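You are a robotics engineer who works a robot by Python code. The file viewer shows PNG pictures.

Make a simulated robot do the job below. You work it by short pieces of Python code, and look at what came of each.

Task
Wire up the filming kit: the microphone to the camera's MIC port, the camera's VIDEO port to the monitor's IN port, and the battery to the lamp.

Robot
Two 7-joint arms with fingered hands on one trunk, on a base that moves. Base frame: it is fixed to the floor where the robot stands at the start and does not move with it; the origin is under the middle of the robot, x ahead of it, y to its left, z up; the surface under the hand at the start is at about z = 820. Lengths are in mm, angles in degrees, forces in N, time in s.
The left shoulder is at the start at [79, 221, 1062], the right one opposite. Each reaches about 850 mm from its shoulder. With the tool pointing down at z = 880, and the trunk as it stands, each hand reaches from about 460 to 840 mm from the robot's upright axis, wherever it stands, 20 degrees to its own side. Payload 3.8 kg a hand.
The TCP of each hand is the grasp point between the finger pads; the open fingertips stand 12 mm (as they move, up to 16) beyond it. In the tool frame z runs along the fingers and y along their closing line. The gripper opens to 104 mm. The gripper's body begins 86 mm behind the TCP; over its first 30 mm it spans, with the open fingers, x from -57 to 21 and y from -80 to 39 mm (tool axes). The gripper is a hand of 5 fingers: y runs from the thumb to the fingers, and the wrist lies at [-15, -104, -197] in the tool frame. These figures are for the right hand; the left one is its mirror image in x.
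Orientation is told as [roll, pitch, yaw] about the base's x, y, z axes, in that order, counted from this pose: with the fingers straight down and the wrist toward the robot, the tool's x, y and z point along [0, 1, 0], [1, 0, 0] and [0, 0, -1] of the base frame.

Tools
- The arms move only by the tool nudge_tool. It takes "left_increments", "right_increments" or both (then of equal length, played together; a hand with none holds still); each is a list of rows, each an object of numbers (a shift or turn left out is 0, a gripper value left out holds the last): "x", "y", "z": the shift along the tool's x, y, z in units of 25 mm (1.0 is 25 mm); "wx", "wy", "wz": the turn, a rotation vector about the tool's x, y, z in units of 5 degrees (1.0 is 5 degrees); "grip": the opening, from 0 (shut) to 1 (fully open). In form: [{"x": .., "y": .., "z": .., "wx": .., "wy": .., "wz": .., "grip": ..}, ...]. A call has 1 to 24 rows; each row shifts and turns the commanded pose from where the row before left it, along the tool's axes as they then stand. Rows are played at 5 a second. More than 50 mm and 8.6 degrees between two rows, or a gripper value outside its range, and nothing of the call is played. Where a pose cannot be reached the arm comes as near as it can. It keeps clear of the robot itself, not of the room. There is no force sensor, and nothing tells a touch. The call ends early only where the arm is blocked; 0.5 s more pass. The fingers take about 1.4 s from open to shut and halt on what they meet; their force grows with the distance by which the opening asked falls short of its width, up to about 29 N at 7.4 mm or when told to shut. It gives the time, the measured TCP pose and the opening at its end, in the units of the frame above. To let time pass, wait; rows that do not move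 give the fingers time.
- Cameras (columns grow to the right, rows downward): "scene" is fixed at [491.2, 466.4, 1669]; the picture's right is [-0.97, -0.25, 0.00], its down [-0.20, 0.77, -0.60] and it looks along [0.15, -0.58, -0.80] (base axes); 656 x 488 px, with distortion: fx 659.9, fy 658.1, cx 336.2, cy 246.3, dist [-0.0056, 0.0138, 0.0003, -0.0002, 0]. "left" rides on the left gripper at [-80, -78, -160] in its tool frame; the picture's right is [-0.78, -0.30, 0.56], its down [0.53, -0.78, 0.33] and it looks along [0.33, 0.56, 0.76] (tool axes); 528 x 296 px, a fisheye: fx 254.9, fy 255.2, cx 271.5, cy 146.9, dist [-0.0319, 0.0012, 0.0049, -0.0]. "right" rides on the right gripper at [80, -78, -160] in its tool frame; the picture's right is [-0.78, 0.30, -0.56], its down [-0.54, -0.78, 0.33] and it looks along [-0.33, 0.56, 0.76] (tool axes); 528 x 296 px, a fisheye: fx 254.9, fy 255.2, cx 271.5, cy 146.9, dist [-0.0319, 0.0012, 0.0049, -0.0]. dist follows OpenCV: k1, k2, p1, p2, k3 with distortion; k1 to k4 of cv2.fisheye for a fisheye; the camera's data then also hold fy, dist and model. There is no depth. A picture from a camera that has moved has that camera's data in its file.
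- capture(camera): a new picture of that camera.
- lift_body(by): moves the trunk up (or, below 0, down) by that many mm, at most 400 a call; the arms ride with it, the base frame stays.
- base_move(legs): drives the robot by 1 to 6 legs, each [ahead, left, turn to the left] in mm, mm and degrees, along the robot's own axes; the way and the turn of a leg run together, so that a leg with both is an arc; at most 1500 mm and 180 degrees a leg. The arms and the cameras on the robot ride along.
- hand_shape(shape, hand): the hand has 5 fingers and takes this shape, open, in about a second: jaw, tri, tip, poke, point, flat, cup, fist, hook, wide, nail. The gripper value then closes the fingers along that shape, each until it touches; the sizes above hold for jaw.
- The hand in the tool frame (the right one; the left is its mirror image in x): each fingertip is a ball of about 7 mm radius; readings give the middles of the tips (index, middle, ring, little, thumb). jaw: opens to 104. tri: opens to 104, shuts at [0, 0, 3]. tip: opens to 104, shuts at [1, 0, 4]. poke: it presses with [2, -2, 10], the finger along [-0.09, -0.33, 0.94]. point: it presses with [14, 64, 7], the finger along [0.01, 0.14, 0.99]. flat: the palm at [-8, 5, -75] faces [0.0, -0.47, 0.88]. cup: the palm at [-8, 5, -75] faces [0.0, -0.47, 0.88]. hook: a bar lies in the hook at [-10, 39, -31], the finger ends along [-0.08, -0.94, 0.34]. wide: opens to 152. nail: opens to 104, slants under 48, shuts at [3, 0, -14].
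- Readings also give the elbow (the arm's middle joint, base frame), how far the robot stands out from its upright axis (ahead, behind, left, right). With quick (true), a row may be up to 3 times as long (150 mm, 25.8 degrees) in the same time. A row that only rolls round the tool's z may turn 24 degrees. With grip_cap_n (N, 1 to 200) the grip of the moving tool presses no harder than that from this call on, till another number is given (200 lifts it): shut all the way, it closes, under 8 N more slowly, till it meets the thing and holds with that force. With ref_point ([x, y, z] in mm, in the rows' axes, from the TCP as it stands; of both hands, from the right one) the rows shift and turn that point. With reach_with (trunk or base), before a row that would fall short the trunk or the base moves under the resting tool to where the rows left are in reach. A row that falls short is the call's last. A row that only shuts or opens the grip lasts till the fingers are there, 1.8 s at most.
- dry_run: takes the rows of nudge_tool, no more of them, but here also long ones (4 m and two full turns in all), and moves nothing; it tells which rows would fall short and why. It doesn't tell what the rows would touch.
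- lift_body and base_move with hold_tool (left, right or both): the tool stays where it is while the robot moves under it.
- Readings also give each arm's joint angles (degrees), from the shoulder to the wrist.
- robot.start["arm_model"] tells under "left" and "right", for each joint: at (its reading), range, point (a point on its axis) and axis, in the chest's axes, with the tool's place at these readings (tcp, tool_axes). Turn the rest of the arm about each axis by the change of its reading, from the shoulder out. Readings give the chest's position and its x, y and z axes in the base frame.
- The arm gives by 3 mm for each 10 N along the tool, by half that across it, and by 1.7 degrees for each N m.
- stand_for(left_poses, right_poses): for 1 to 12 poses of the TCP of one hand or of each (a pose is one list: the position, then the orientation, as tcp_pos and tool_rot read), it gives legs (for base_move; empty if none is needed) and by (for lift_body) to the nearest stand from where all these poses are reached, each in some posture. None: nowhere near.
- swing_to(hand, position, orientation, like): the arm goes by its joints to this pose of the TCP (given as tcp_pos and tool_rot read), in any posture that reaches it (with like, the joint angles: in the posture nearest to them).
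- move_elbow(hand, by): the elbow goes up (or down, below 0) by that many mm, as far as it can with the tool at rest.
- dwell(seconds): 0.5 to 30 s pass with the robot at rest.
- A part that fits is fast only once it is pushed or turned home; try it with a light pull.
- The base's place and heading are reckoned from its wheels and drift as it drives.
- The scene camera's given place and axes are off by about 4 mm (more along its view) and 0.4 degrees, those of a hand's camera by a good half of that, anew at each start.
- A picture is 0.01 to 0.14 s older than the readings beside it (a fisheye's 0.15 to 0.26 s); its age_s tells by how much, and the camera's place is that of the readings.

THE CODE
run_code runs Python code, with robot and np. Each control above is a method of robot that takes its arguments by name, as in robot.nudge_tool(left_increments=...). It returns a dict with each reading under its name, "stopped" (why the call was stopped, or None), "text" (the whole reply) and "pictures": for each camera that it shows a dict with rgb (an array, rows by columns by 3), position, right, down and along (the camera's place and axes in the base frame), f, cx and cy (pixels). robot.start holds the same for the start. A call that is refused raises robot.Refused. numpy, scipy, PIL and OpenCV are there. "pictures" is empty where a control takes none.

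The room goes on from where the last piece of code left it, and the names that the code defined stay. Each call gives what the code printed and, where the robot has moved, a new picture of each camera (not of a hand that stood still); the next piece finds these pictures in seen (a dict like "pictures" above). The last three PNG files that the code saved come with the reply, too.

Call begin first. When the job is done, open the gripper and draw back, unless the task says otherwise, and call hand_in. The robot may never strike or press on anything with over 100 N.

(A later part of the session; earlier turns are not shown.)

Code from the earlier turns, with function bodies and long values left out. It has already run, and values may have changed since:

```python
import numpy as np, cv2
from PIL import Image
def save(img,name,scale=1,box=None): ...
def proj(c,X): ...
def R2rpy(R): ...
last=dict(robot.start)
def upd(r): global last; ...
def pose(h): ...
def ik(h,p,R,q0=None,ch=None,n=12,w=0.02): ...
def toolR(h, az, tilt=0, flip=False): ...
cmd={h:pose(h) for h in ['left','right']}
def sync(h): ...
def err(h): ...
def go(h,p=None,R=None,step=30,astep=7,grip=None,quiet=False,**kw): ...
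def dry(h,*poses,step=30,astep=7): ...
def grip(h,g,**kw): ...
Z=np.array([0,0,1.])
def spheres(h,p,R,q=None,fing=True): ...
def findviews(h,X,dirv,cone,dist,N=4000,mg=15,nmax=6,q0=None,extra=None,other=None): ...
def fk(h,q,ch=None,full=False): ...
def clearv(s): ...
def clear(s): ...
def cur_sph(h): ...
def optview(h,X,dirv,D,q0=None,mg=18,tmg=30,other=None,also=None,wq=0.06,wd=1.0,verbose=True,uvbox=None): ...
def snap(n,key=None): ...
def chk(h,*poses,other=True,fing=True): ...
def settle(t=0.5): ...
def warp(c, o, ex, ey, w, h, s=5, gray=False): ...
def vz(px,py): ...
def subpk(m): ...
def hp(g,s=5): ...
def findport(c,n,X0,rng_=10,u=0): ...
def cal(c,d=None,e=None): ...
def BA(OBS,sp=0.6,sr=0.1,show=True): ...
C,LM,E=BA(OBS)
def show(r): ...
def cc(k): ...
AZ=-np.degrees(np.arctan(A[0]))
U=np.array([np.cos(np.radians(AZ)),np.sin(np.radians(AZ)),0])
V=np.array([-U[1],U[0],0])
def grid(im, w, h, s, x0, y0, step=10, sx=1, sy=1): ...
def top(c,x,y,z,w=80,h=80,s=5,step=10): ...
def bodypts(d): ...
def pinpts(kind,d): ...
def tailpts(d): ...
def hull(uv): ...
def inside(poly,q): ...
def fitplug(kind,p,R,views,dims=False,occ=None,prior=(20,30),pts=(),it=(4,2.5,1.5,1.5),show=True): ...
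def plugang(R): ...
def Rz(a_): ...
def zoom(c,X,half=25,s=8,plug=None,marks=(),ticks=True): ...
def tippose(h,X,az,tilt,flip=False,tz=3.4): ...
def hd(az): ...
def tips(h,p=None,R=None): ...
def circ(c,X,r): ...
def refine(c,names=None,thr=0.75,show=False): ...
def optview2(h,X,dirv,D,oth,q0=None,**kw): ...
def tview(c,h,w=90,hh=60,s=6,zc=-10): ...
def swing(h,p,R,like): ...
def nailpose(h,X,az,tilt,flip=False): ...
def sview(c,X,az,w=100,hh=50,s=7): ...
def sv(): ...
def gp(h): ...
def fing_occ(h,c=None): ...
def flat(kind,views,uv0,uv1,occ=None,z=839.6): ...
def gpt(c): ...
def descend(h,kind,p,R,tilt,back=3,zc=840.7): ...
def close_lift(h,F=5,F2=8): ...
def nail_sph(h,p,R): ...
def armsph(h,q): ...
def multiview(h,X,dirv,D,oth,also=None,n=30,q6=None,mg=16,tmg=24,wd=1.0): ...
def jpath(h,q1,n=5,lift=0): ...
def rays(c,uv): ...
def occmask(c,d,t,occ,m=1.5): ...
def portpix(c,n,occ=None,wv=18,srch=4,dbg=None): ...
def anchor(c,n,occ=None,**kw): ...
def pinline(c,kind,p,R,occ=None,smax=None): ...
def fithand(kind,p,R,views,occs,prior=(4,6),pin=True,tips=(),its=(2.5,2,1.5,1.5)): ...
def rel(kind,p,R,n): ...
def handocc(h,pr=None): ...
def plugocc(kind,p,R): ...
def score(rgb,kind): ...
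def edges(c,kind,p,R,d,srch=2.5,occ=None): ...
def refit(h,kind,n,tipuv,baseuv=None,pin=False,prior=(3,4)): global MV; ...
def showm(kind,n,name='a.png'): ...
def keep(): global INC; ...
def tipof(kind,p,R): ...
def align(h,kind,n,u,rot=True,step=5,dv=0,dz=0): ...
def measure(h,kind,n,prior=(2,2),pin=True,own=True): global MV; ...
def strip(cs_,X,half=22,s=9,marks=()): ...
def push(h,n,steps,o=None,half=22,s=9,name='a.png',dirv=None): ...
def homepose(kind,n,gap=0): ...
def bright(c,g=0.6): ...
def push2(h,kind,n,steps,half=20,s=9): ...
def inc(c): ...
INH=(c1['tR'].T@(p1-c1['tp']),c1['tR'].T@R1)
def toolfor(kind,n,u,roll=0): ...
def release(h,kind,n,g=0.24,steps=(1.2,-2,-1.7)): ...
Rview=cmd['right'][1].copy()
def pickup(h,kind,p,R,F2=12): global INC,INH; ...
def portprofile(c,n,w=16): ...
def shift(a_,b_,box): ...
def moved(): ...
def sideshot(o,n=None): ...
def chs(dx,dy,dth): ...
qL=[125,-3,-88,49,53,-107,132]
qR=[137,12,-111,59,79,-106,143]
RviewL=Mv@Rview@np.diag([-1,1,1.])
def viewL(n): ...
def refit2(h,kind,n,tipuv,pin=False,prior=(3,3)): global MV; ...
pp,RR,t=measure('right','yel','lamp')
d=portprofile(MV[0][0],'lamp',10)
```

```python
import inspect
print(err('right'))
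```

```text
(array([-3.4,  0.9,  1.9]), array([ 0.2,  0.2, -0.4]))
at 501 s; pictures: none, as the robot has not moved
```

```python
release('right','yel','lamp',g=0.25,steps=(1.0,-2.5,-2,-1.3)); moved()
```

```text
step 1.0 err u,v,z [-3.1 -0.2  2.1] rot [ 0.2  0.2 -0.4] gap 6.1 [2.4, 10.0, -13.7] [2.9, -13.0, -13.7]
step -2.5 err u,v,z [-0.7 -0.3  2.1] rot [ 0.1  0.1 -0.1] gap 6.0 [2.4, 10.0, -13.7] [2.9, -13.0, -13.7]
step -2 err u,v,z [ 1.  -0.1  2.1] rot [ 0.1  0.1 -0.2] gap 6.0 [2.4, 10.0, -13.7] [2.9, -13.0, -13.7]
step -1.3 err u,v,z [ 1.5 -0.3  1.2] rot [ 0.1  0.2 -0.2] gap 6.0 [2.9, 9.3, -13.4] [4.2, -12.8, -13.9]
right gap 26.4 [[1.8, 19.9, -14.3], [-7.7, -3.6, -48.0], [-25.7, -6.7, -56.1], [-36.3, -8.2, -63.3], [1.5, -21.1, -14.7]]
right at [ 699.5 -252.5  872.8] [ 25.4   0.6 -95.6] err [ 0.5 -1.2  1.7] [ 0.1  0.2 -0.3] gap 26.4 q [ 138.   16. -108.   71.   76. -106.  151.]
right at [ 665.  -246.6  887.3] [ 25.5   0.7 -95.6] err [ 0.6 -0.9  1.2] [ 0.2  0.1 -0.3] gap 26.4 q [ 143.   18. -110.   81.   81. -108.  156.]
{'redbtn': (np.float64(-0.05), np.float64(-0.04), 1.0), 'michead': (np.float64(-0.06), np.float64(-0.02), 1.0), 'camtop': (np.float64(-0.05), np.float64(-0.03), 1.0), 'boardcorner': (np.float64(-0.04), np.float64(0.0), 1.0), 'lamp': (np.float64(-0.05), np.float64(-0.06), 1.0), 'table': (np.float64(-0.01), np.float64(-0.01), 1.0), 'montop': (np.float64(-0.03), np.float64(-0.04), 0.98)}
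at 510 s; pictures: scene, right, a.png
```

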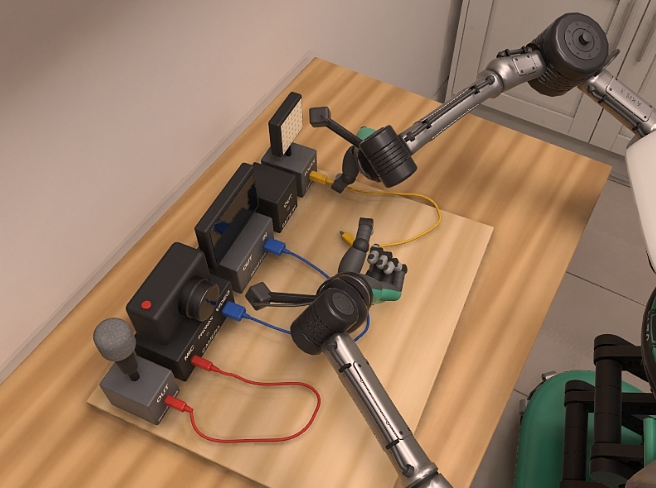

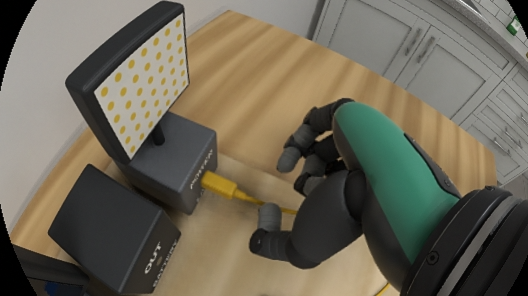

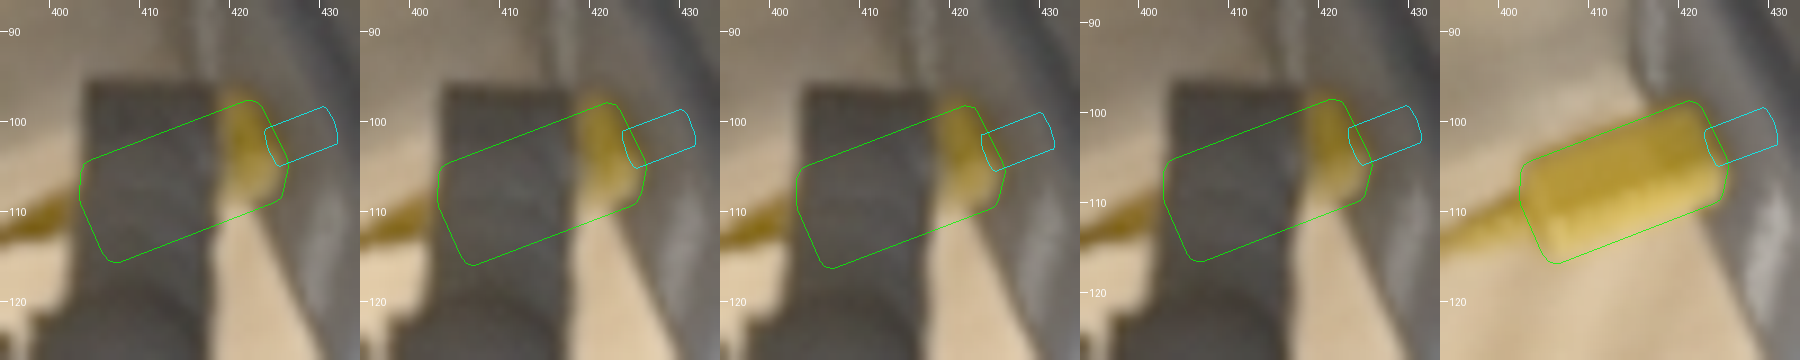

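```python
print(cmd['left'][0], last['left_tool_rot'], last['left_joint angles'])
pL,RL=viewL('bat'); print(pL)
pL=pL+np.array([0,0,5.])
chk('left',(pL+20*Z,RL),fing=False)
```

```text
[ 580.5 -105.1  940.3] [116.9, 76.5, -156.6] [118.1, 45.4, -82.4, 88.4, 144.4, -68.7, 130.8]
[593.2 -26.  935.5]
  seg table/dev/other [56. 58. 53.] ikerr 0.0 jmargin 20 q [115.  50. -75.  82. 143. -81. 128.]
at 510 s; pictures: none, as the robot has not moved
```

```python
go('left',pL+25*Z+30*V,RL,step=20); settle(0.6)
cs=cal(snap('scene')); cl=refine(snap('left'),show=True); cr=refine(snap('right'),show=True)
X0=np.array([620,-168,840.])
save(np.hstack([zoom(cs,X0,30,9),zoom(bright(cl),X0,30,9)]),'a.png')
print(proj(cr,X0),proj(cl,X0))
```

```text
left at [597.9   4.7 965.1] [ 116.9   76.5 -156.6] err [-0.1  1.1 -0.4] [-0.1  0.2 -0.2] gap 33.7 q [118.  52. -78.  78. 146. -85. 125.]
  ports [('bat', [159.11, 260.51], 0.84)] e [0.51, -1.9, 0.17, -0.02, -0.01, -0.08] cam [676.54, -173.89, 1063.09]
[[291.7 304.9]] [[337.3 115.4]]
at 513 s; pictures: scene, left, a.png
```

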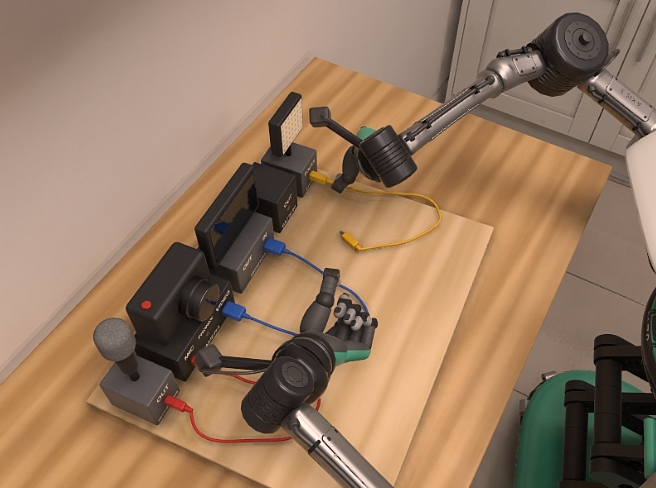

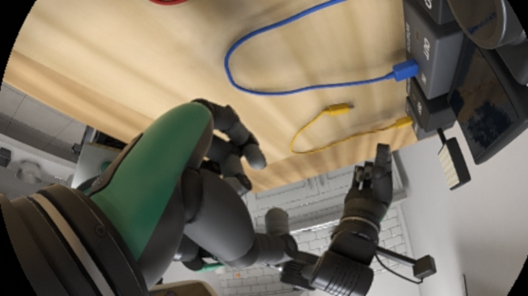

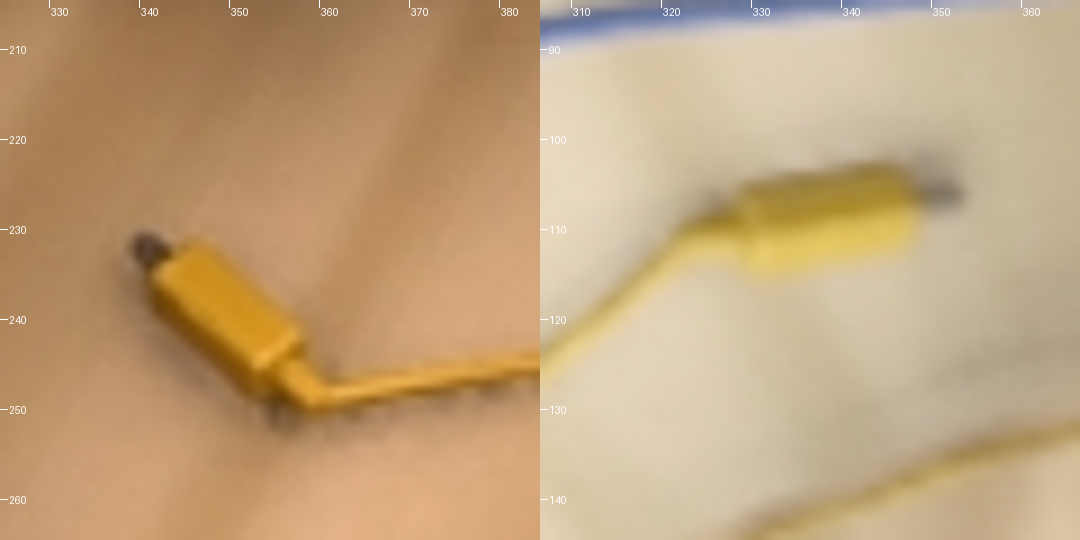

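```python
pY,RY=flat('yel',[cs],(357,247),(339.7,231.3),z=840.2)
pY2,RY2=flat('yel',[cl],(326,110),(353.5,106),z=840.2)
save(np.hstack([zoom(cs,X0,30,9,('yel',pY,RY)),zoom(bright(cl),X0,30,9,('yel',pY2,RY2))]),'a.png')
az=plugang(RY)[0]
q0=np.array(last['right_joint angles']); print(q0)
for a in (az,az+5,az+10,-10):
  for t in (15,20,24,30,35):
    g=nailpose('right',np.array([*pY[:2],841]),a,t)
    r=ik('right',g[0],g[1],q0=q0)[0]; print(round(a),t,np.round(r[0]),round(r[1],1),round(r[2]))
```

```text
init [ 626.  -155.7  840.2] -34.43316253516436
yel c [ 626.7 -156.6  840.2] az/el/roll [-34.4   0.    0.1] n [33] rms 0.21 
init [ 629.6 -148.4  840.2] -35.842282039678835
yel c [ 628.9 -149.4  840.2] az/el/roll [-33.9  -0.    0. ] n [39] rms 0.2 
[ 142.9   18.5 -109.9   80.6   80.8 -107.6  155.8]
-34 15 [ 138.  -11. -127.   45.  116. -115.  170.] 0.0 0
-34 20 [ 144.  -15. -139.   49.  125. -109.  172.] 0.1 0
-34 24 [ 147.  -19. -147.   51.  132. -105.  172.] 2.3 0
-34 30 [ 145.  -21. -147.   48.  127. -106.  172.] 15.5 0
-34 35 [ 142.  -23. -147.   43.  123. -109.  172.] 26.0 0
-29 15 [ 137.   -8. -121.   50.  108. -115.  169.] 0.0 0
-29 20 [ 143.  -11. -131.   54.  116. -109.  172.] 0.0 0
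-29 24 [ 149.  -16. -143.   57.  127. -102.  172.] 0.1 0
-29 30 [ 151.  -20. -147.   57.  128. -100.  172.] 10.9 0
-29 35 [ 149.  -21. -147.   55.  125. -101.  172.] 23.1 0
-24 15 [ 136.   -4. -116.   55.  102. -115.  168.] 0.0 0
-24 20 [ 140.   -5. -120.   59.  104. -111.  172.] 0.0 0
-24 24 [ 149.  -12. -137.   62.  119. -101.  172.] 0.1 0
-24 30 [ 155.  -19. -147.   65.  128.  -94.  172.] 5.6 0
-24 35 [ 154.  -20. -147.   64.  125.  -95.  172.] 18.7 0
-10 15 [ 137.    2. -111.   68.   93. -112.  161.] 0.0 3
-10 20 [ 137.    3. -111.   72.   90. -110.  166.] 0.0 5
-10 24 [ 138.    4. -111.   75.   88. -110.  170.] 0.0 2
-10 30 [ 131.    6. -103.   78.   75. -115.  172.] 6.1 0
-10 35 [ 130.    7. -102.   80.   71. -115.  172.] 16.7 0
at 513 s; pictures: a.png
```

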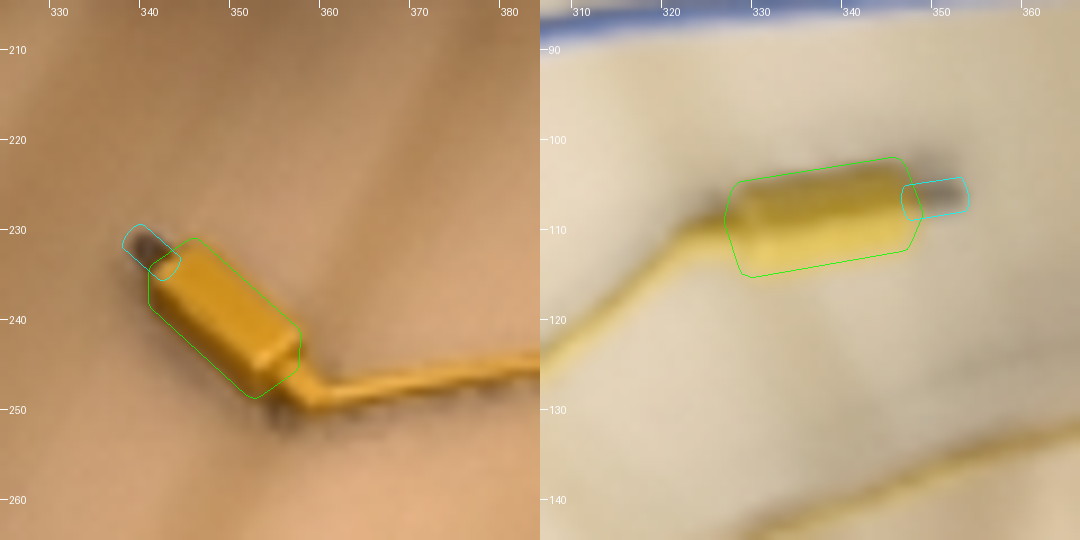

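```python
print({k:v for k,v in last.items() if 'base' in k or 'chest' in k or 'stands' in k or 'out' in k})
print([j['range'] for j in robot.start['arm_model']['right']['joints']] if 'joints' in robot.start['arm_model']['right'] else robot.start['arm_model']['right'])
B=np.array([-7.6,-106.4,0])
def sh(p,R,dx,dy,th,dz=0):
    Q=Rz(-th); return B+Q@(p-B-np.array([dx,dy,dz])),Q@R
gG=nailpose('right',np.array([*pY[:2],841]),-34,22)
gI=nailpose('right',LM['bat']-17*U,AZ,22)
for dx,dy,th,dz in [(0,0,0,0),(0,106,0,0),(0,160,0,0),(-40,106,0,0),(30,106,0,0),(0,0,-10,0),(0,0,-20,0),(0,106,-10,0),(0,106,-20,0),(0,106,0,60),(0,106,0,-60),(0,0,0,60),(0,0,0,-60)]:
    o=[]
    for g in (gG,gI):
        r=ik('right',*sh(*g,dx,dy,th,dz),q0=q0)[0]; o.append((np.round(r[0]).astype(int).tolist(),round(r[1],1),round(r[2])))
    print((dx,dy,th,dz),o)
```

```text
{'stands out': [682.0, 330.0, 502.0, 362.0], 'chest position': [81.3, -104.6, 959.7], 'chest axes': [[0.9134, -0.0016, -0.407], [0.0018, 1.0, -0.0001], [0.407, -0.0007, 0.9134]], "right joints allow a turn about the tool's z of": [20.0, -130.0], "left joints allow a turn about the tool's z of": [250.0, -50.0]}
{'at': [108.02, 42.05, -46.38, 96.57, -113.05, 111.02, -139.15], 'range': [[-66.0, 170.0], [-23.0, 147.0], [-147.0, 147.0], [2.0, 144.0], [-164.0, 164.0], [-115.0, 115.0], [-172.0, 172.0]], 'point': [[39.6, -152.1, 0.2], [39.6, -221.1, 0.2], [101.5, -279.8, 20.3], [253.1, -400.8, 91.2], [292.0, -354.6, 182.0], [328.8, -218.4, 354.7], [371.6, -218.4, 320.1]], 'axis': [[0.0, -1.0, 0.0], [0.3097, 0.0, -0.9508], [0.7061, -0.6697, 0.23], [-0.6635, -0.5123, 0.5453], [0.1649, 0.6107, 0.7745], [-0.4117, 0.7562, -0.5086], [0.7775, 0.0003, -0.6289]], 'slides': [False, False, False, False, False, False, False], 'tcp': [477.9, -203.3,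 188.6], 'tool_axes': [[-0.0004, 1.0, -0.0001], [0.9702, 0.0004, 0.2424], [0.2424, 0.0, -0.9702]]}
(0, 0, 0, 0) [([146, -17, -144, 51, 129, -106, 172], np.float64(0.1), 0), ([132, -7, -112, 41, 80, -106, 145], np.float64(0.0), 9)]
(0, 106, 0, 0) [([154, -2, -146, 71, 124, -97, 172], np.float64(0.1), 0), ([136, 13, -114, 62, 79, -103, 147], np.float64(0.0), 12)]
(0, 160, 0, 0) [([155, 8, -144, 78, 116, -97, 172], np.float64(0.1), 0), ([137, 21, -115, 67, 77, -101, 145], np.float64(0.0), 14)]
(-40, 106, 0, 0) [([134, 6, -116, 56, 91, -115, 170], np.float64(0.0), 0), ([131, 5, -113, 42, 77, -100, 137], np.float64(0.0), 15)]
(30, 106, 0, 0) [([159, -1, -147, 79, 127, -95, 172], np.float64(9.7), 0), ([139, 18, -114, 73, 81, -105, 152], np.float64(0.0), 10)]
(0, 0, -10, 0) [([132, -23, -114, 37, 97, -115, 170], np.float64(15.8), 0), ([123, -23, -90, 25, 56, -105, 136], np.float64(18.1), 0)]
(0, 0, -20, 0) [([125, -23, -92, 47, 74, -115, 171], np.float64(56.1), 0), ([124, -23, -90, 40, 58, -98, 141], np.float64(57.7), 0)]
(0, 106, -10, 0) [([134, -6, -114, 53, 93, -115, 170], np.float64(0.0), 0), ([131, -9, -111, 38, 78, -100, 137], np.float64(0.0), 14)]
(0, 106, -20, 0) [([127, -23, -103, 35, 79, -115, 160], np.float64(11.4), 0), ([123, -23, -90, 26, 55, -98, 129], np.float64(21.2), 0)]
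(0, 106, 0, 60) [([147, -2, -147, 69, 122, -94, 172], np.float64(11.8), 0), ([131, 14, -115, 64, 77, -99, 152], np.float64(0.0), 16)]
(0, 106, 0, -60) [([150, 7, -128, 68, 109, -112, 172], np.float64(0.0), 0), ([140, 11, -112, 57, 81, -106, 141], np.float64(0.0), 9)]
(0, 0, 0, 60) [([139, -19, -147, 48, 129, -102, 172], np.float64(8.6), 0), ([126, -5, -113, 45, 79, -103, 150], np.float64(0.0), 12)]
(0, 0, 0, -60) [([147, -14, -134, 46, 121, -115, 169], np.float64(0.1), 0), ([136, -11, -111, 32, 81, -109, 137], np.float64(0.0), 6)]
at 513 s; pictures: none, as the robot has not moved
```

```python
for t in (15,20,24):
  gG=nailpose('right',np.array([*pY[:2],841]),-34,t); gI=nailpose('right',LM['bat']-17*U,AZ,t)
  for st_ in [(0,0,0,0),(0,106,0,0)]:
    print('tilt',t,st_)
    for nm,g in (('G',gG),('I',gI)):
        print('  ',nm,[(np.round(r[0]).astype(int).tolist(),round(r[2])) for r in ik('right',*sh(*g,*st_),n=16)][:4])
for t in (15,24):
  gG=nailpose('left',np.array([*pY[:2],841]),-34,t); gI=nailpose('left',LM['bat']-17*U,AZ,t)
  for st_ in [(0,0,0,0),(0,-75,0,0),(0,-150,0,0)]:
    print('LEFT tilt',t,st_)
    for nm,g in (('G',gG),('I',gI)):
        print('  ',nm,[(np.round(r[0]).astype(int).tolist(),round(r[2])) for r in ik('left',*sh(*g,*st_),n=16)][:4])
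```

```text
tilt 15 (0, 0, 0, 0)
   G [([138, -11, -127, 45, 115, -115, 170], 0)]
   I [([128, -14, -110, 23, -100, 109, -48], 6), ([127, -14, -107, 23, 76, -110, 132], 5), ([113, -23, -17, 19, -24, -115, 117], 0), ([113, -23, -17, 19, 156, 115, -63], 0)]
tilt 15 (0, 106, 0, 0)
   G [([144, 8, -128, 67, -70, 110, -9], 5), ([145, 7, -131, 67, 113, -108, 170], 2)]
   I [([137, 9, -118, 53, -93, 104, -42], 11), ([134, 10, -112, 53, 81, -106, 138], 9), ([94, -21, 6, 53, 120, 115, -89], 0), ([94, -21, 6, 53, -60, -115, 91], 0)]
tilt 20 (0, 0, 0, 0)
   G [([138, -10, -125, 49, -69, 114, -5], 1), ([144, -15, -138, 49, 124, -109, 172], 0)]
   I [([132, -9, -114, 37, -96, 106, -38], 9), ([131, -8, -112, 37, 81, -107, 142], 8)]
tilt 20 (0, 106, 0, 0)
   G [([144, 8, -127, 70, -73, 109, -4], 6), ([151, 1, -141, 70, 120, -101, 172], 0)]
   I [([135, 13, -113, 60, -101, 104, -36], 11), ([134, 13, -110, 60, 77, -105, 144], 10), ([90, -19, -1, 60, -55, -115, 94], 0), ([90, -19, -1, 60, 125, 115, -86], 0)]
tilt 24 (0, 0, 0, 0)
   G []
   I [([130, -5, -106, 44, 74, -108, 147], 7)]
tilt 24 (0, 106, 0, 0)
   G [([145, 8, -127, 73, -75, 108, -1], 7)]
   I [([135, 15, -112, 64, 76, -103, 149], 12), ([132, 16, -105, 64, -110, 107, -32], 8), ([87, -18, -4, 64, 126, 114, -84], 1), ([87, -17, -6, 64, -52, -115, 96], 0)]
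LEFT tilt 15 (0, 0, 0, 0)
   G [([137, 2, -105, 79, 78, -95, 135], 20), ([131, 3, -98, 79, -109, 101, -47], 14)]
   I []
LEFT tilt 15 (0, -75, 0, 0)
   G [([140, 15, -108, 92, -103, 93, -46], 22), ([138, 16, -106, 92, 76, -94, 134], 21)]
   I [([129, -12, -104, 35, 74, -103, 127], 11), ([130, -12, -106, 35, -104, 103, -53], 11), ([111, -16, -53, 35, 15, -114, 115], 1)]
LEFT tilt 15 (0, -150, 0, 0)
   G [([137, 30, -105, 102, -109, 94, -50], 21), ([136, 30, -104, 102, 70, -95, 130], 20), ([122, 31, -88, 102, 59, -105, 125], 10), ([121, 31, -87, 102, -121, 105, -55], 10)]
   I [([138, 3, -116, 56, 86, -97, 132], 18), ([135, 4, -110, 56, -100, 100, -49], 15), ([92, -21, -11, 56, 138, 115, -92], 0), ([92, -21, -11, 56, -42, -115, 88], 0)]
LEFT tilt 24 (0, 0, 0, 0)
   G [([130, 7, -98, 88, -115, 97, -38], 18), ([121, 8, -88, 88, 55, -104, 138], 11), ([71, -23, -33, 88, -33, -115, 84], 0), ([71, -23, -33, 88, 147, 115, -96], 0)]
   I []
LEFT tilt 24 (0, -75, 0, 0)
   G [([131, 21, -99, 100, 64, -96, 141], 19), ([128, 22, -95, 100, -120, 99, -41], 16), ([114, 21, -81, 100, 48, -108, 132], 7), ([65, -18, -26, 100, 144, 114, -107], 1)]
   I [([132, -5, -107, 52, -106, 99, -40], 16), ([130, -4, -104, 52, 70, -101, 140], 14), ([93, -23, -24, 52, 149, 113, -75], 0), ([96, -18, -33, 52, -19, -115, 109], 0)]
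LEFT tilt 24 (0, -150, 0, 0)
   G [([135, 34, -104, 108, -116, 91, -43], 24), ([127, 36, -95, 109, 58, -97, 134], 18), ([111, 35, -77, 109, 47, -106, 127], 9), ([61, -16, -17, 108, 143, 112, -118], 3)]
   I [([137, 9, -111, 68, -104, 96, -38], 19), ([134, 10, -107, 68, 72, -98, 142], 17), ([123, 11, -90, 68, 56, -107, 137], 8), ([86, -15, -22, 68, -33, -115, 95], 0)]
at 513 s; pictures: none, as the robot has not moved
```

```python
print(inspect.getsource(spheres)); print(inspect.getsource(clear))
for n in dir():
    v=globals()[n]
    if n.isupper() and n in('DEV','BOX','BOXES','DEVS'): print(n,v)
for h in ('right','left'):
  for t in (20,24,28):
    g=nailpose(h,LM['bat']-17*U,AZ,t); q=ik(h,*g,q0=(qR if h=='right' else qL))[0][0]
    s=spheres(h,g[0],g[1],q,False); camp=g[0]+g[1]@np.array([80 if h=='right' else -80,-78,-160])
    print(h,t,clear(s),camp.round())
```

```text
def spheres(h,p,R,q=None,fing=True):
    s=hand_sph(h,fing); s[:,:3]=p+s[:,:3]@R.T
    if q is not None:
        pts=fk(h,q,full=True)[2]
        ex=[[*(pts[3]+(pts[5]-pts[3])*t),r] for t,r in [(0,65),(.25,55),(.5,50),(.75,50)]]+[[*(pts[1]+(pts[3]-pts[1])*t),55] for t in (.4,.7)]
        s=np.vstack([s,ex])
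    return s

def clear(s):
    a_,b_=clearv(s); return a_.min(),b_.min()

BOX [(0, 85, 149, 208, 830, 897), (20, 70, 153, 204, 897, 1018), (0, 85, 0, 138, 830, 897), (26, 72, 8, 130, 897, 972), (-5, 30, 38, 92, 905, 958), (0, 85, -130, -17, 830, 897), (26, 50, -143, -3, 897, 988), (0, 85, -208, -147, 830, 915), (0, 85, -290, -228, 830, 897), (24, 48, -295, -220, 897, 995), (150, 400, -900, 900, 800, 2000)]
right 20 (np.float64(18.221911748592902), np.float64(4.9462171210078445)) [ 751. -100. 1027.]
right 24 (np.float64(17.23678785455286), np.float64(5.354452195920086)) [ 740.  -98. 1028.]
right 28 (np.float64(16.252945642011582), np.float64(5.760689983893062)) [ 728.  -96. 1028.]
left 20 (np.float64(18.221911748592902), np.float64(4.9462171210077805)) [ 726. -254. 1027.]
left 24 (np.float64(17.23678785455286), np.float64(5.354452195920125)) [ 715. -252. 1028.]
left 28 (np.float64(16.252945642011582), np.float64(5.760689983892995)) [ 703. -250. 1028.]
at 513 s; pictures: none, as the robot has not moved
```

```python
print(R2rpy(Rview), R2rpy(RviewL))
pR=LM['bat']-162*U-125.6*V+77*Z; print(pR)
w1=(np.array([610,-300,950.]),cmd['right'][1]); w2=(np.array([560,-290,975.]),Rview)
chk('right',w1,w2,fing=False)
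dry('right',w1,w2)
```

```text
[-116.8   76.7  138.1] [ 116.8   76.7 -156.6]
[ 553.  -274.   940.5]
  seg table/dev/other [ 75.  69. 128.] ikerr 0.0 jmargin 4 q [ 155.   31. -112.   95.   86. -111.  154.]
  seg table/dev/other [ 86. 127. 220.] ikerr 0.0 jmargin 7 q [123.  76. -82. 101. 145. -72. 136.]
at 513 s; pictures: scene
```

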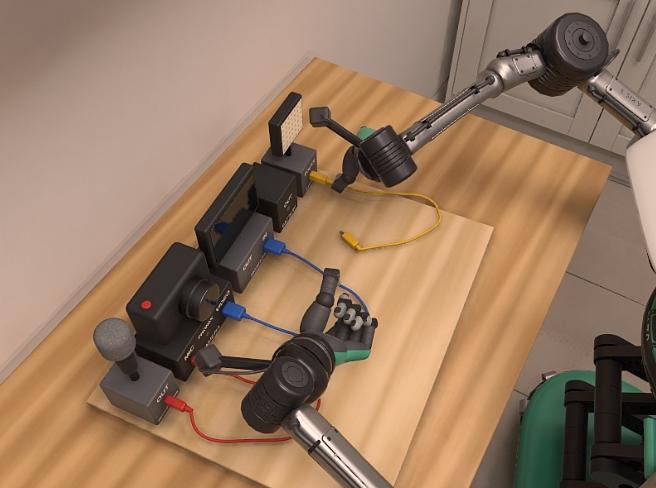

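```python
go('right',np.array([630,-265,935.]),step=20); go('right',*w2,step=20)
print(last['stands out'])
r=upd(robot.base_move(legs=[[0,-110,0]])); print(r['text'][:700]); sync('left'); sync('right')
```

```text
right at [ 631.1 -265.7  936.8] [ 25.5   0.6 -95.4] err [ 1.1 -0.7  1.8] [ 0.1  0.1 -0.1] gap 26.4 q [ 152.   24. -110.   88.   86. -111.  155.]
right at [ 561.1 -289.5  977.2] [-117.    76.5  137.7] err [1.1 0.5 2.2] [ 0.2  0.1 -0.2] gap 26.5 q [127.  76. -86. 101. 146. -71. 136.]
[677.0, 330.0, 502.0, 560.0]
clock: 519.0
left_tcp_pos: [598.6, -104.5, 965.6]
left_tool_rot: [116.5, 76.4, -157.0]
left_finger_gap: 33.7
left_shape: nail
left_fingertips: [[-1.8, 24.3, -14.3], [8.9, -3.6, -46.7], [25.6, -6.7, -55.0], [35.9, -7.7, -62.5], [-2.0, -25.0, -14.7]]
left_joint angles: [117.5, 51.9, -77.9, 78.3, 146.2, -84.7, 124.8]
left_elbow: [320.0, 220.0, 963.3]
right_tcp_pos: [559.9, -398.7, 976.6]
right_tool_rot: [-117.1, 76.5, 137.7]
right_finger_gap: 26.5
right_shape: nail
right_fingertips: [[1.8, 19.9, -14.3], [-7.7, -3.6, -48.0], [-25.2, -7.8, -55.5], [-36.0, -7.4, -61.7], [1.5, -21.1, -14.7]]
right_joint angles: [126.6, 75.6, -85.9, 100.6, 146.1, -71.0, 135.8]
right_elbow: [213.3, -709.7, 969.6]
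tru
at 519 s; pictures: scene, right, left
```

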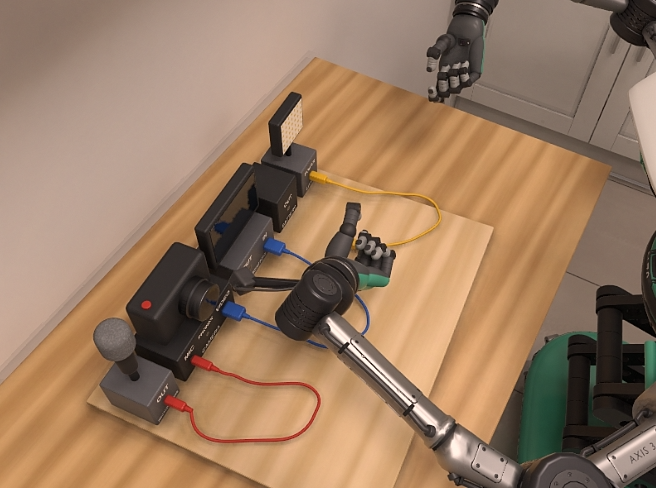

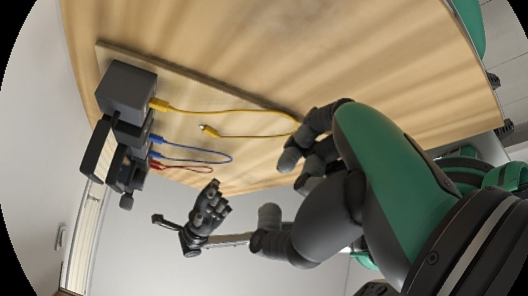

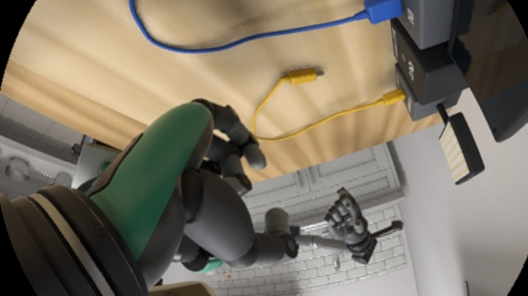

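```python
print({k:v for k,v in last.items() if 'base' in k or 'chest' in k or 'trunk' in k})
cmd['left']=(cmd['left'][0],cmd['left'][1])
TILT=24
gG=nailpose('left',np.array([*pY[:2],841]),-34,TILT)
w1=(np.array([615,-110,950.]),toolR('left',-34,TILT)); w2=(gG[0]+45*Z,gG[1])
chk('left',w1,w2,(gG[0],gG[1]),fing=False)
dry('left',w1,w2,(gG[0],gG[1]))
```

```text
{'trunk travel left (down, up)': [-56.0, 400.0], 'chest position': [79.9, -215.2, 960.7], 'chest axes': [[0.915, -0.0007, -0.4033], [0.0014, 1.0, 0.0013], [0.4033, -0.0018, 0.915]]}
  seg table/dev/other [ 76.  73. 226.] ikerr 0.0 jmargin 17 q [146.  35. -97. 104.  75. -98. 127.]
  seg table/dev/other [ 40.  86. 146.] ikerr 0.0 jmargin 18 q [ 138.   27. -101.  102.   69.  -94.  136.]
  seg table/dev/other [ -5.  86. 133.] ikerr 0.0 jmargin 22 q [ 134.   27. -103.  104.   65.  -92.  140.]
at 519 s; pictures: scene
```

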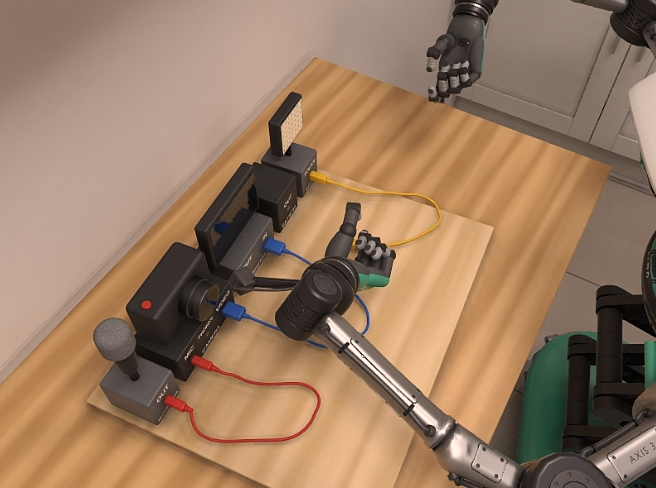

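```python
go('left',*w1,step=20); grip('left',0.24,grip_cap_n=5); go('left',*w2,step=20); settle(0.6)
c=refine(snap('left'),show=True); print(proj(c,pY))
p2,R2,_=fitplug('yel',pY,RY,[c],occ=fing_occ('left'),prior=(np.array([5,5,.1]),np.array([.3,.3,5])),it=(5,3,2,1.5))
save(zoom(bright(c),pY,45,8,('yel',p2,R2)),'a.png')
```

```text
left at [ 614.4 -107.6  951.9] [-24.1  -0.1  55.7] err [-0.6  2.4  1.9] [ 0.  -0.1 -0.3] gap 33.7 q [149.  35. -98. 104.  76. -97. 127.]
left gap 24.6 [[-2.0, 19.7, -13.7], [8.9, -3.6, -46.7], [25.6, -6.7, -55.0], [35.9, -7.7, -62.5], [-1.8, -20.0, -15.5]]
left at [ 628.8 -158.   871.2] [-24.1  -0.1  56. ] err [-0.5  0.3 -0.3] [ 0.  -0.1 -0. ] gap 24.6 q [ 142.   26. -104.  102.   72.  -92.  137.]
  ports [('bat', [358.46, 112.15], 0.82)] e [-0.2, -2.06, -0.76, -0.0, 0.04, -0.11] cam [591.74, -229.66, 1046.55]
[[277.1 204.4]]
yel c [ 626.8 -155.3  840.2] az/el/roll [-34.    0.    0.1] n [37] rms 0.16
at 526 s; pictures: scene, left, a.png
```

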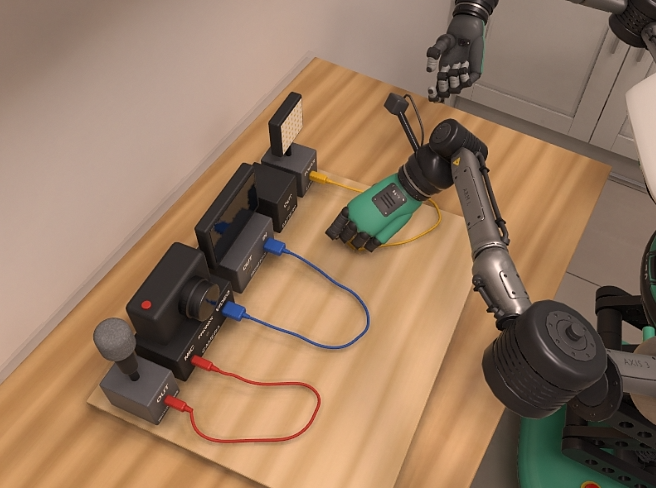

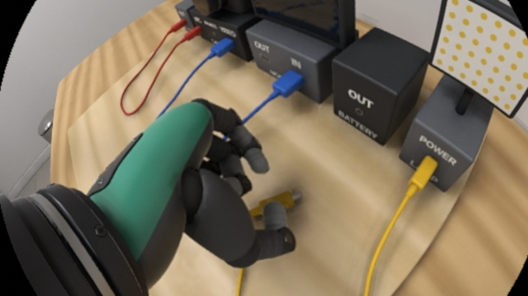

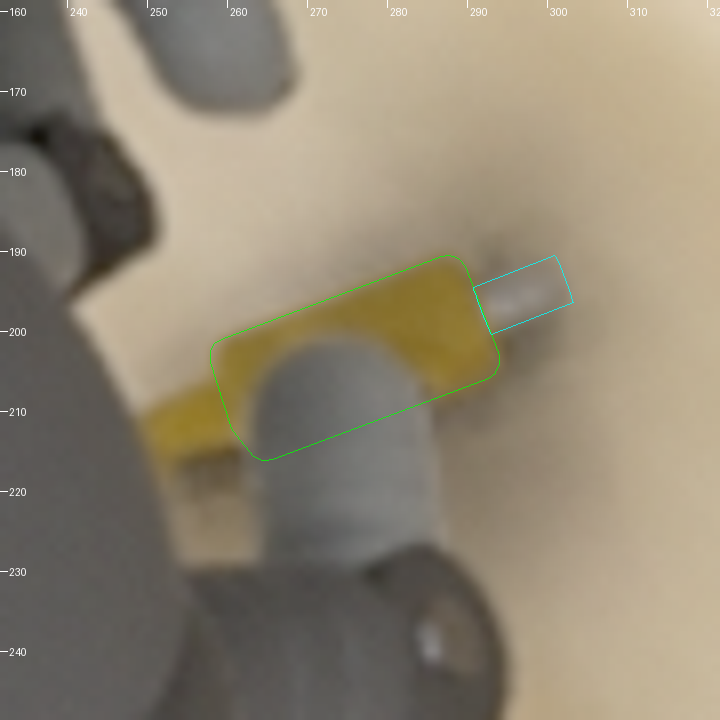

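```python
c_=cal(snap('left'))
p3,R3,_=fitplug('yel',p2,R2,[c_],occ=fing_occ('left'),prior=(np.array([5,5,.1]),np.array([.3,.3,5])),it=(5,3,2,1.5))
print('drift (true - reported)',p2-p3)
refine0=refine
refine=lambda c,*a,**k: (cal(c) if 'cald' not in c else c)
try:
    c0,c1,p4,R4=descend('left','yel',p3,R3,TILT,back=2,zc=841)
finally:
    refine=refine0
save(np.hstack([zoom(bright(k),p4,40,8,('yel',p4,R4)) for k in (c0,c1)]),'a.png')
```

```text
yel c [ 627.2 -152.9  840.2] az/el/roll [-33.9   0.    0.1] n [40] rms 0.13 
drift (true - reported) [-0.4 -2.4  0. ]
left at [ 627.8 -151.4  847. ] [-24.1   0.   56. ] err [-0.3  2.1 -1.5] [-0.1 -0.1 -0.1] gap 24.6 q [ 140.   28. -105.  104.   69.  -91.  139.]
left at [ 627.6 -150.9  833.5] [-23.9   0.2  55.9] err [-0.5  2.6 -1. ] [-0.1  0.2 -0.2] gap 24.6 q [ 139.   28. -106.  105.   68.  -91.  140.]
yel c [ 627.2 -152.3  840.2] az/el/roll [-35.1   0.   -0.4] n [46] rms 0.42 
offset [-0.4  2.4 -1.2]
left at [ 628.6 -155.   831.2] [-23.9   0.2  55. ] err [ 0.1  0.3 -0.5] [-0.1  0.2  0.1] gap 24.6 q [ 138.   28. -106.  105.   68.  -90.  140.]
left at [ 627.9 -154.5  827.3] [-24.    0.1  54.8] err [-0.6  0.8 -0.4] [-0.1  0.1 -0.1] gap 24.6 q [ 138.   28. -106.  105.   67.  -90.  140.]
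at 530 s; pictures: scene, left, a.png
```

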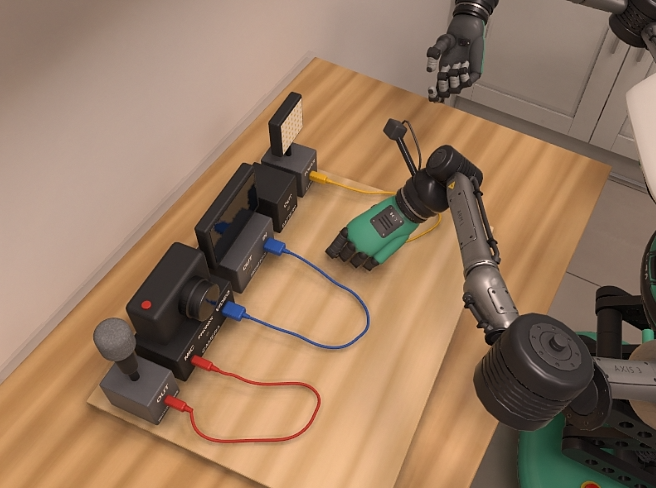

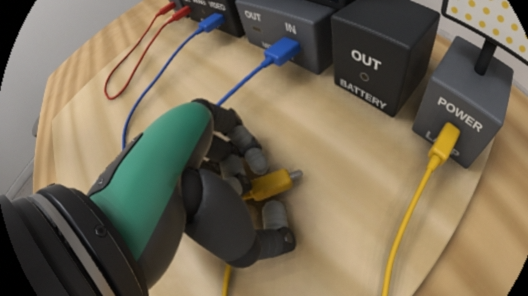

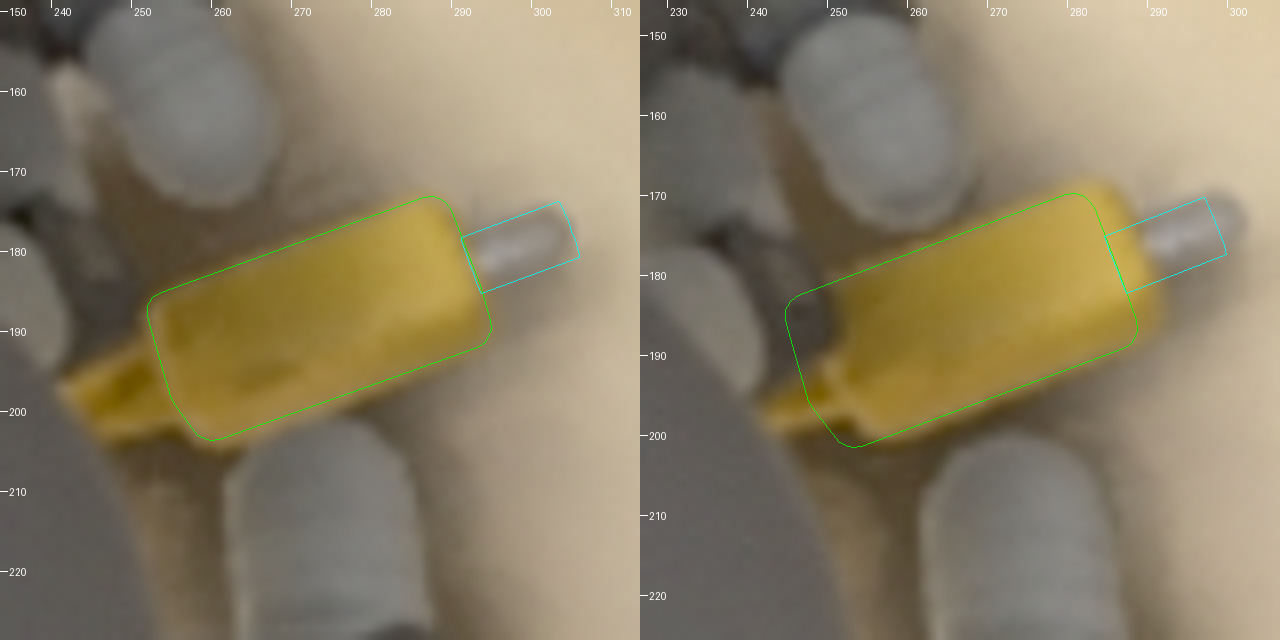

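```python
c_=cal(snap('left'))
p5,R5,_=fitplug('yel',p4+2*hd(-34),R4,[c_],occ=fing_occ('left'),prior=(np.array([5,5,.1]),np.array([.3,.3,5])),it=(3,2,1.5))
g=nailpose('left',np.array([*(p5-2*hd(plugang(R5)[0]))[:2],841]),plugang(R5)[0],TILT); print('want',g[0],'is',pose('left')[0], 'in tool',pose('left')[1].T@(p5-pose('left')[0]))
cs=cal(snap('scene')); cr=refine(snap('right'))
save(np.hstack([zoom(bright(c_),p5,40,8,('yel',p5,R5)),zoom(bright(cr),p5,40,8,('yel',p5,R5))]),'a.png')
```

```text
yel c [ 629.6 -154.2  840.3] az/el/roll [-31.6  -0.1  -3. ] n [60] rms 0.88 
want [ 630.6 -154.8  826.5] is [ 627.8 -154.5  827.1] in tool [ -6.5   1.3 -11.5]
at 530 s; pictures: a.png
```

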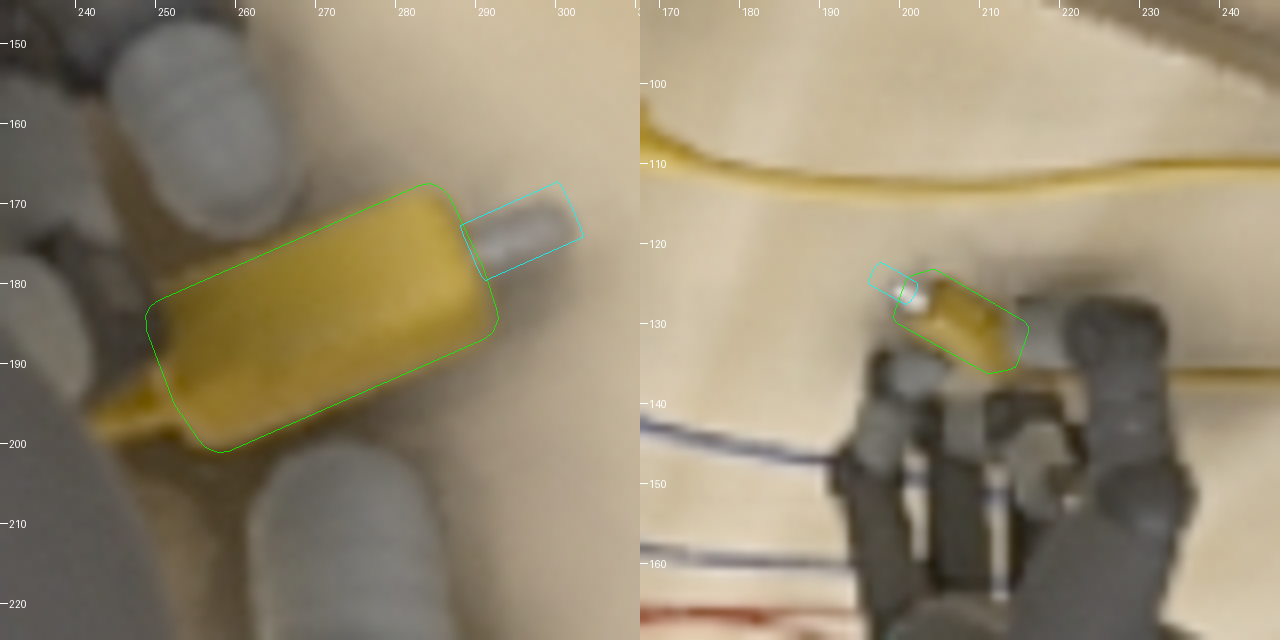

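```python
go('left',cmd['left'][0]+1.8*hd(-34)+0.5*Z,step=2); settle()
c_2=cal(snap('left')); cr2=refine(snap('right'))
p6,R6,_=fitplug('yel',p5,Rz(-34),[c_2],occ=fing_occ('left'),prior=(np.array([5,5,.1]),np.array([.3,.3,5])),it=(3,2,1.5))
print('in tool',pose('left')[1].T@(p6-pose('left')[0]))
save(np.hstack([zoom(bright(c_2),p6,50,7,('yel',p6,R6)),zoom(bright(cr2),p6,25,14,('yel',p6,R6))]),'a.png')
```

```text
left at [ 628.6 -155.6  828.4] [-23.9   0.   54.9] err [-1.4  0.7  0.2] [ 0.1  0.1 -0. ] gap 25.0 q [ 138.   27. -106.  105.   67.  -90.  140.]
yel c [ 630.2 -154.4  840.3] az/el/roll [-33.7  -0.   -2.6] n [59] rms 0.9 
in tool [ -5.2   2.  -11. ]
at 531 s; pictures: scene, a.png
```

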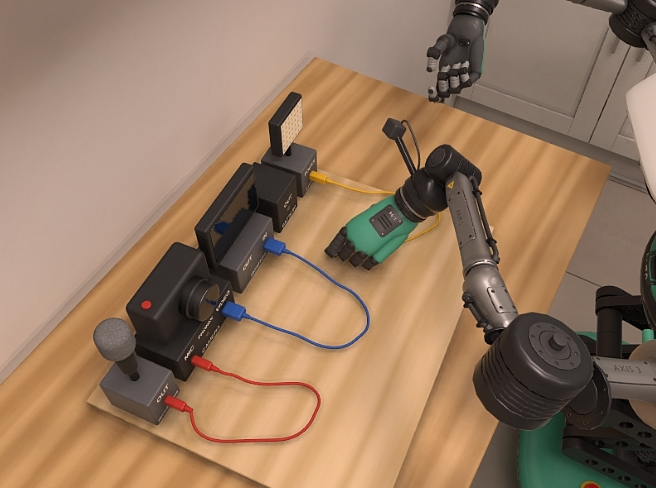

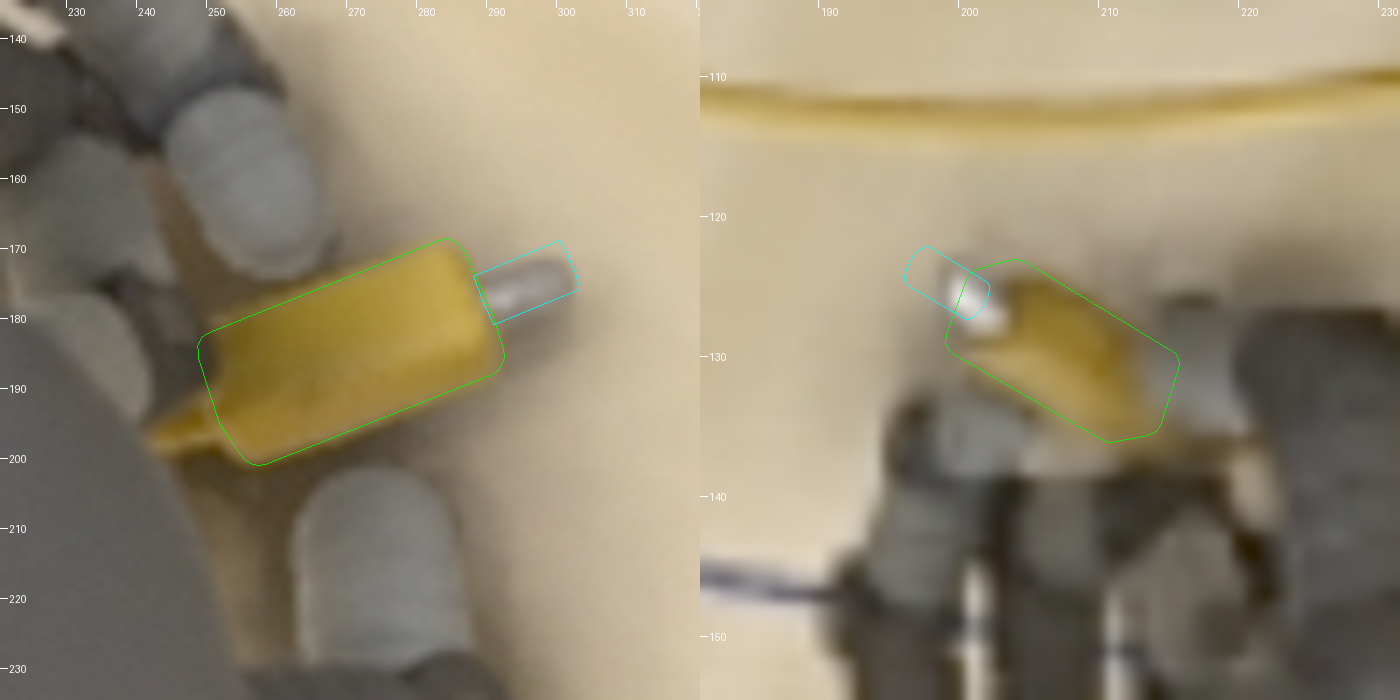

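```python
refine=lambda c,*a,**k: (cal(c) if 'cald' not in c else c)
try:
    c1,c2=pickup('left','yel',p6,Rz(-34))
finally:
    refine=refine0
print(INH[0], last['left_finger_gap'], last['left_fingertips'])
```

```text
left gap 9.8 [[-2.9, 9.9, -14.6], [9.6, -3.6, -51.9], [24.9, -6.9, -59.5], [36.6, -8.3, -64.9], [-2.9, -13.6, -15.7]]
left at [ 630.2 -156.1  838.3] [-23.9   0.1  54.9] err [0.2 0.2 0.1] [-0.   0.1 -0. ] gap 9.5 q [ 140.   27. -106.  104.   69.  -89.  139.]
left gap 8.4 [[-4.0, 9.9, -12.3], [8.9, -2.9, -55.9], [25.3, -5.2, -62.8], [37.3, -5.7, -68.3], [-2.9, -13.6, -15.7]]
yel c [ 628.7 -156.   840.4] az/el/roll [-41.7   0.3  -4.4] n [32] rms 0.49 
[ -4.6  -0.2 -11.4] 8.3 [[-4.0, 9.9, -12.3], [9.3, -2.2, -56.4], [24.9, -4.4, -64.1], [37.4, -6.0, -69.4], [-2.9, -13.6, -15.7]]
at 535 s; pictures: scene, left, a.png
```

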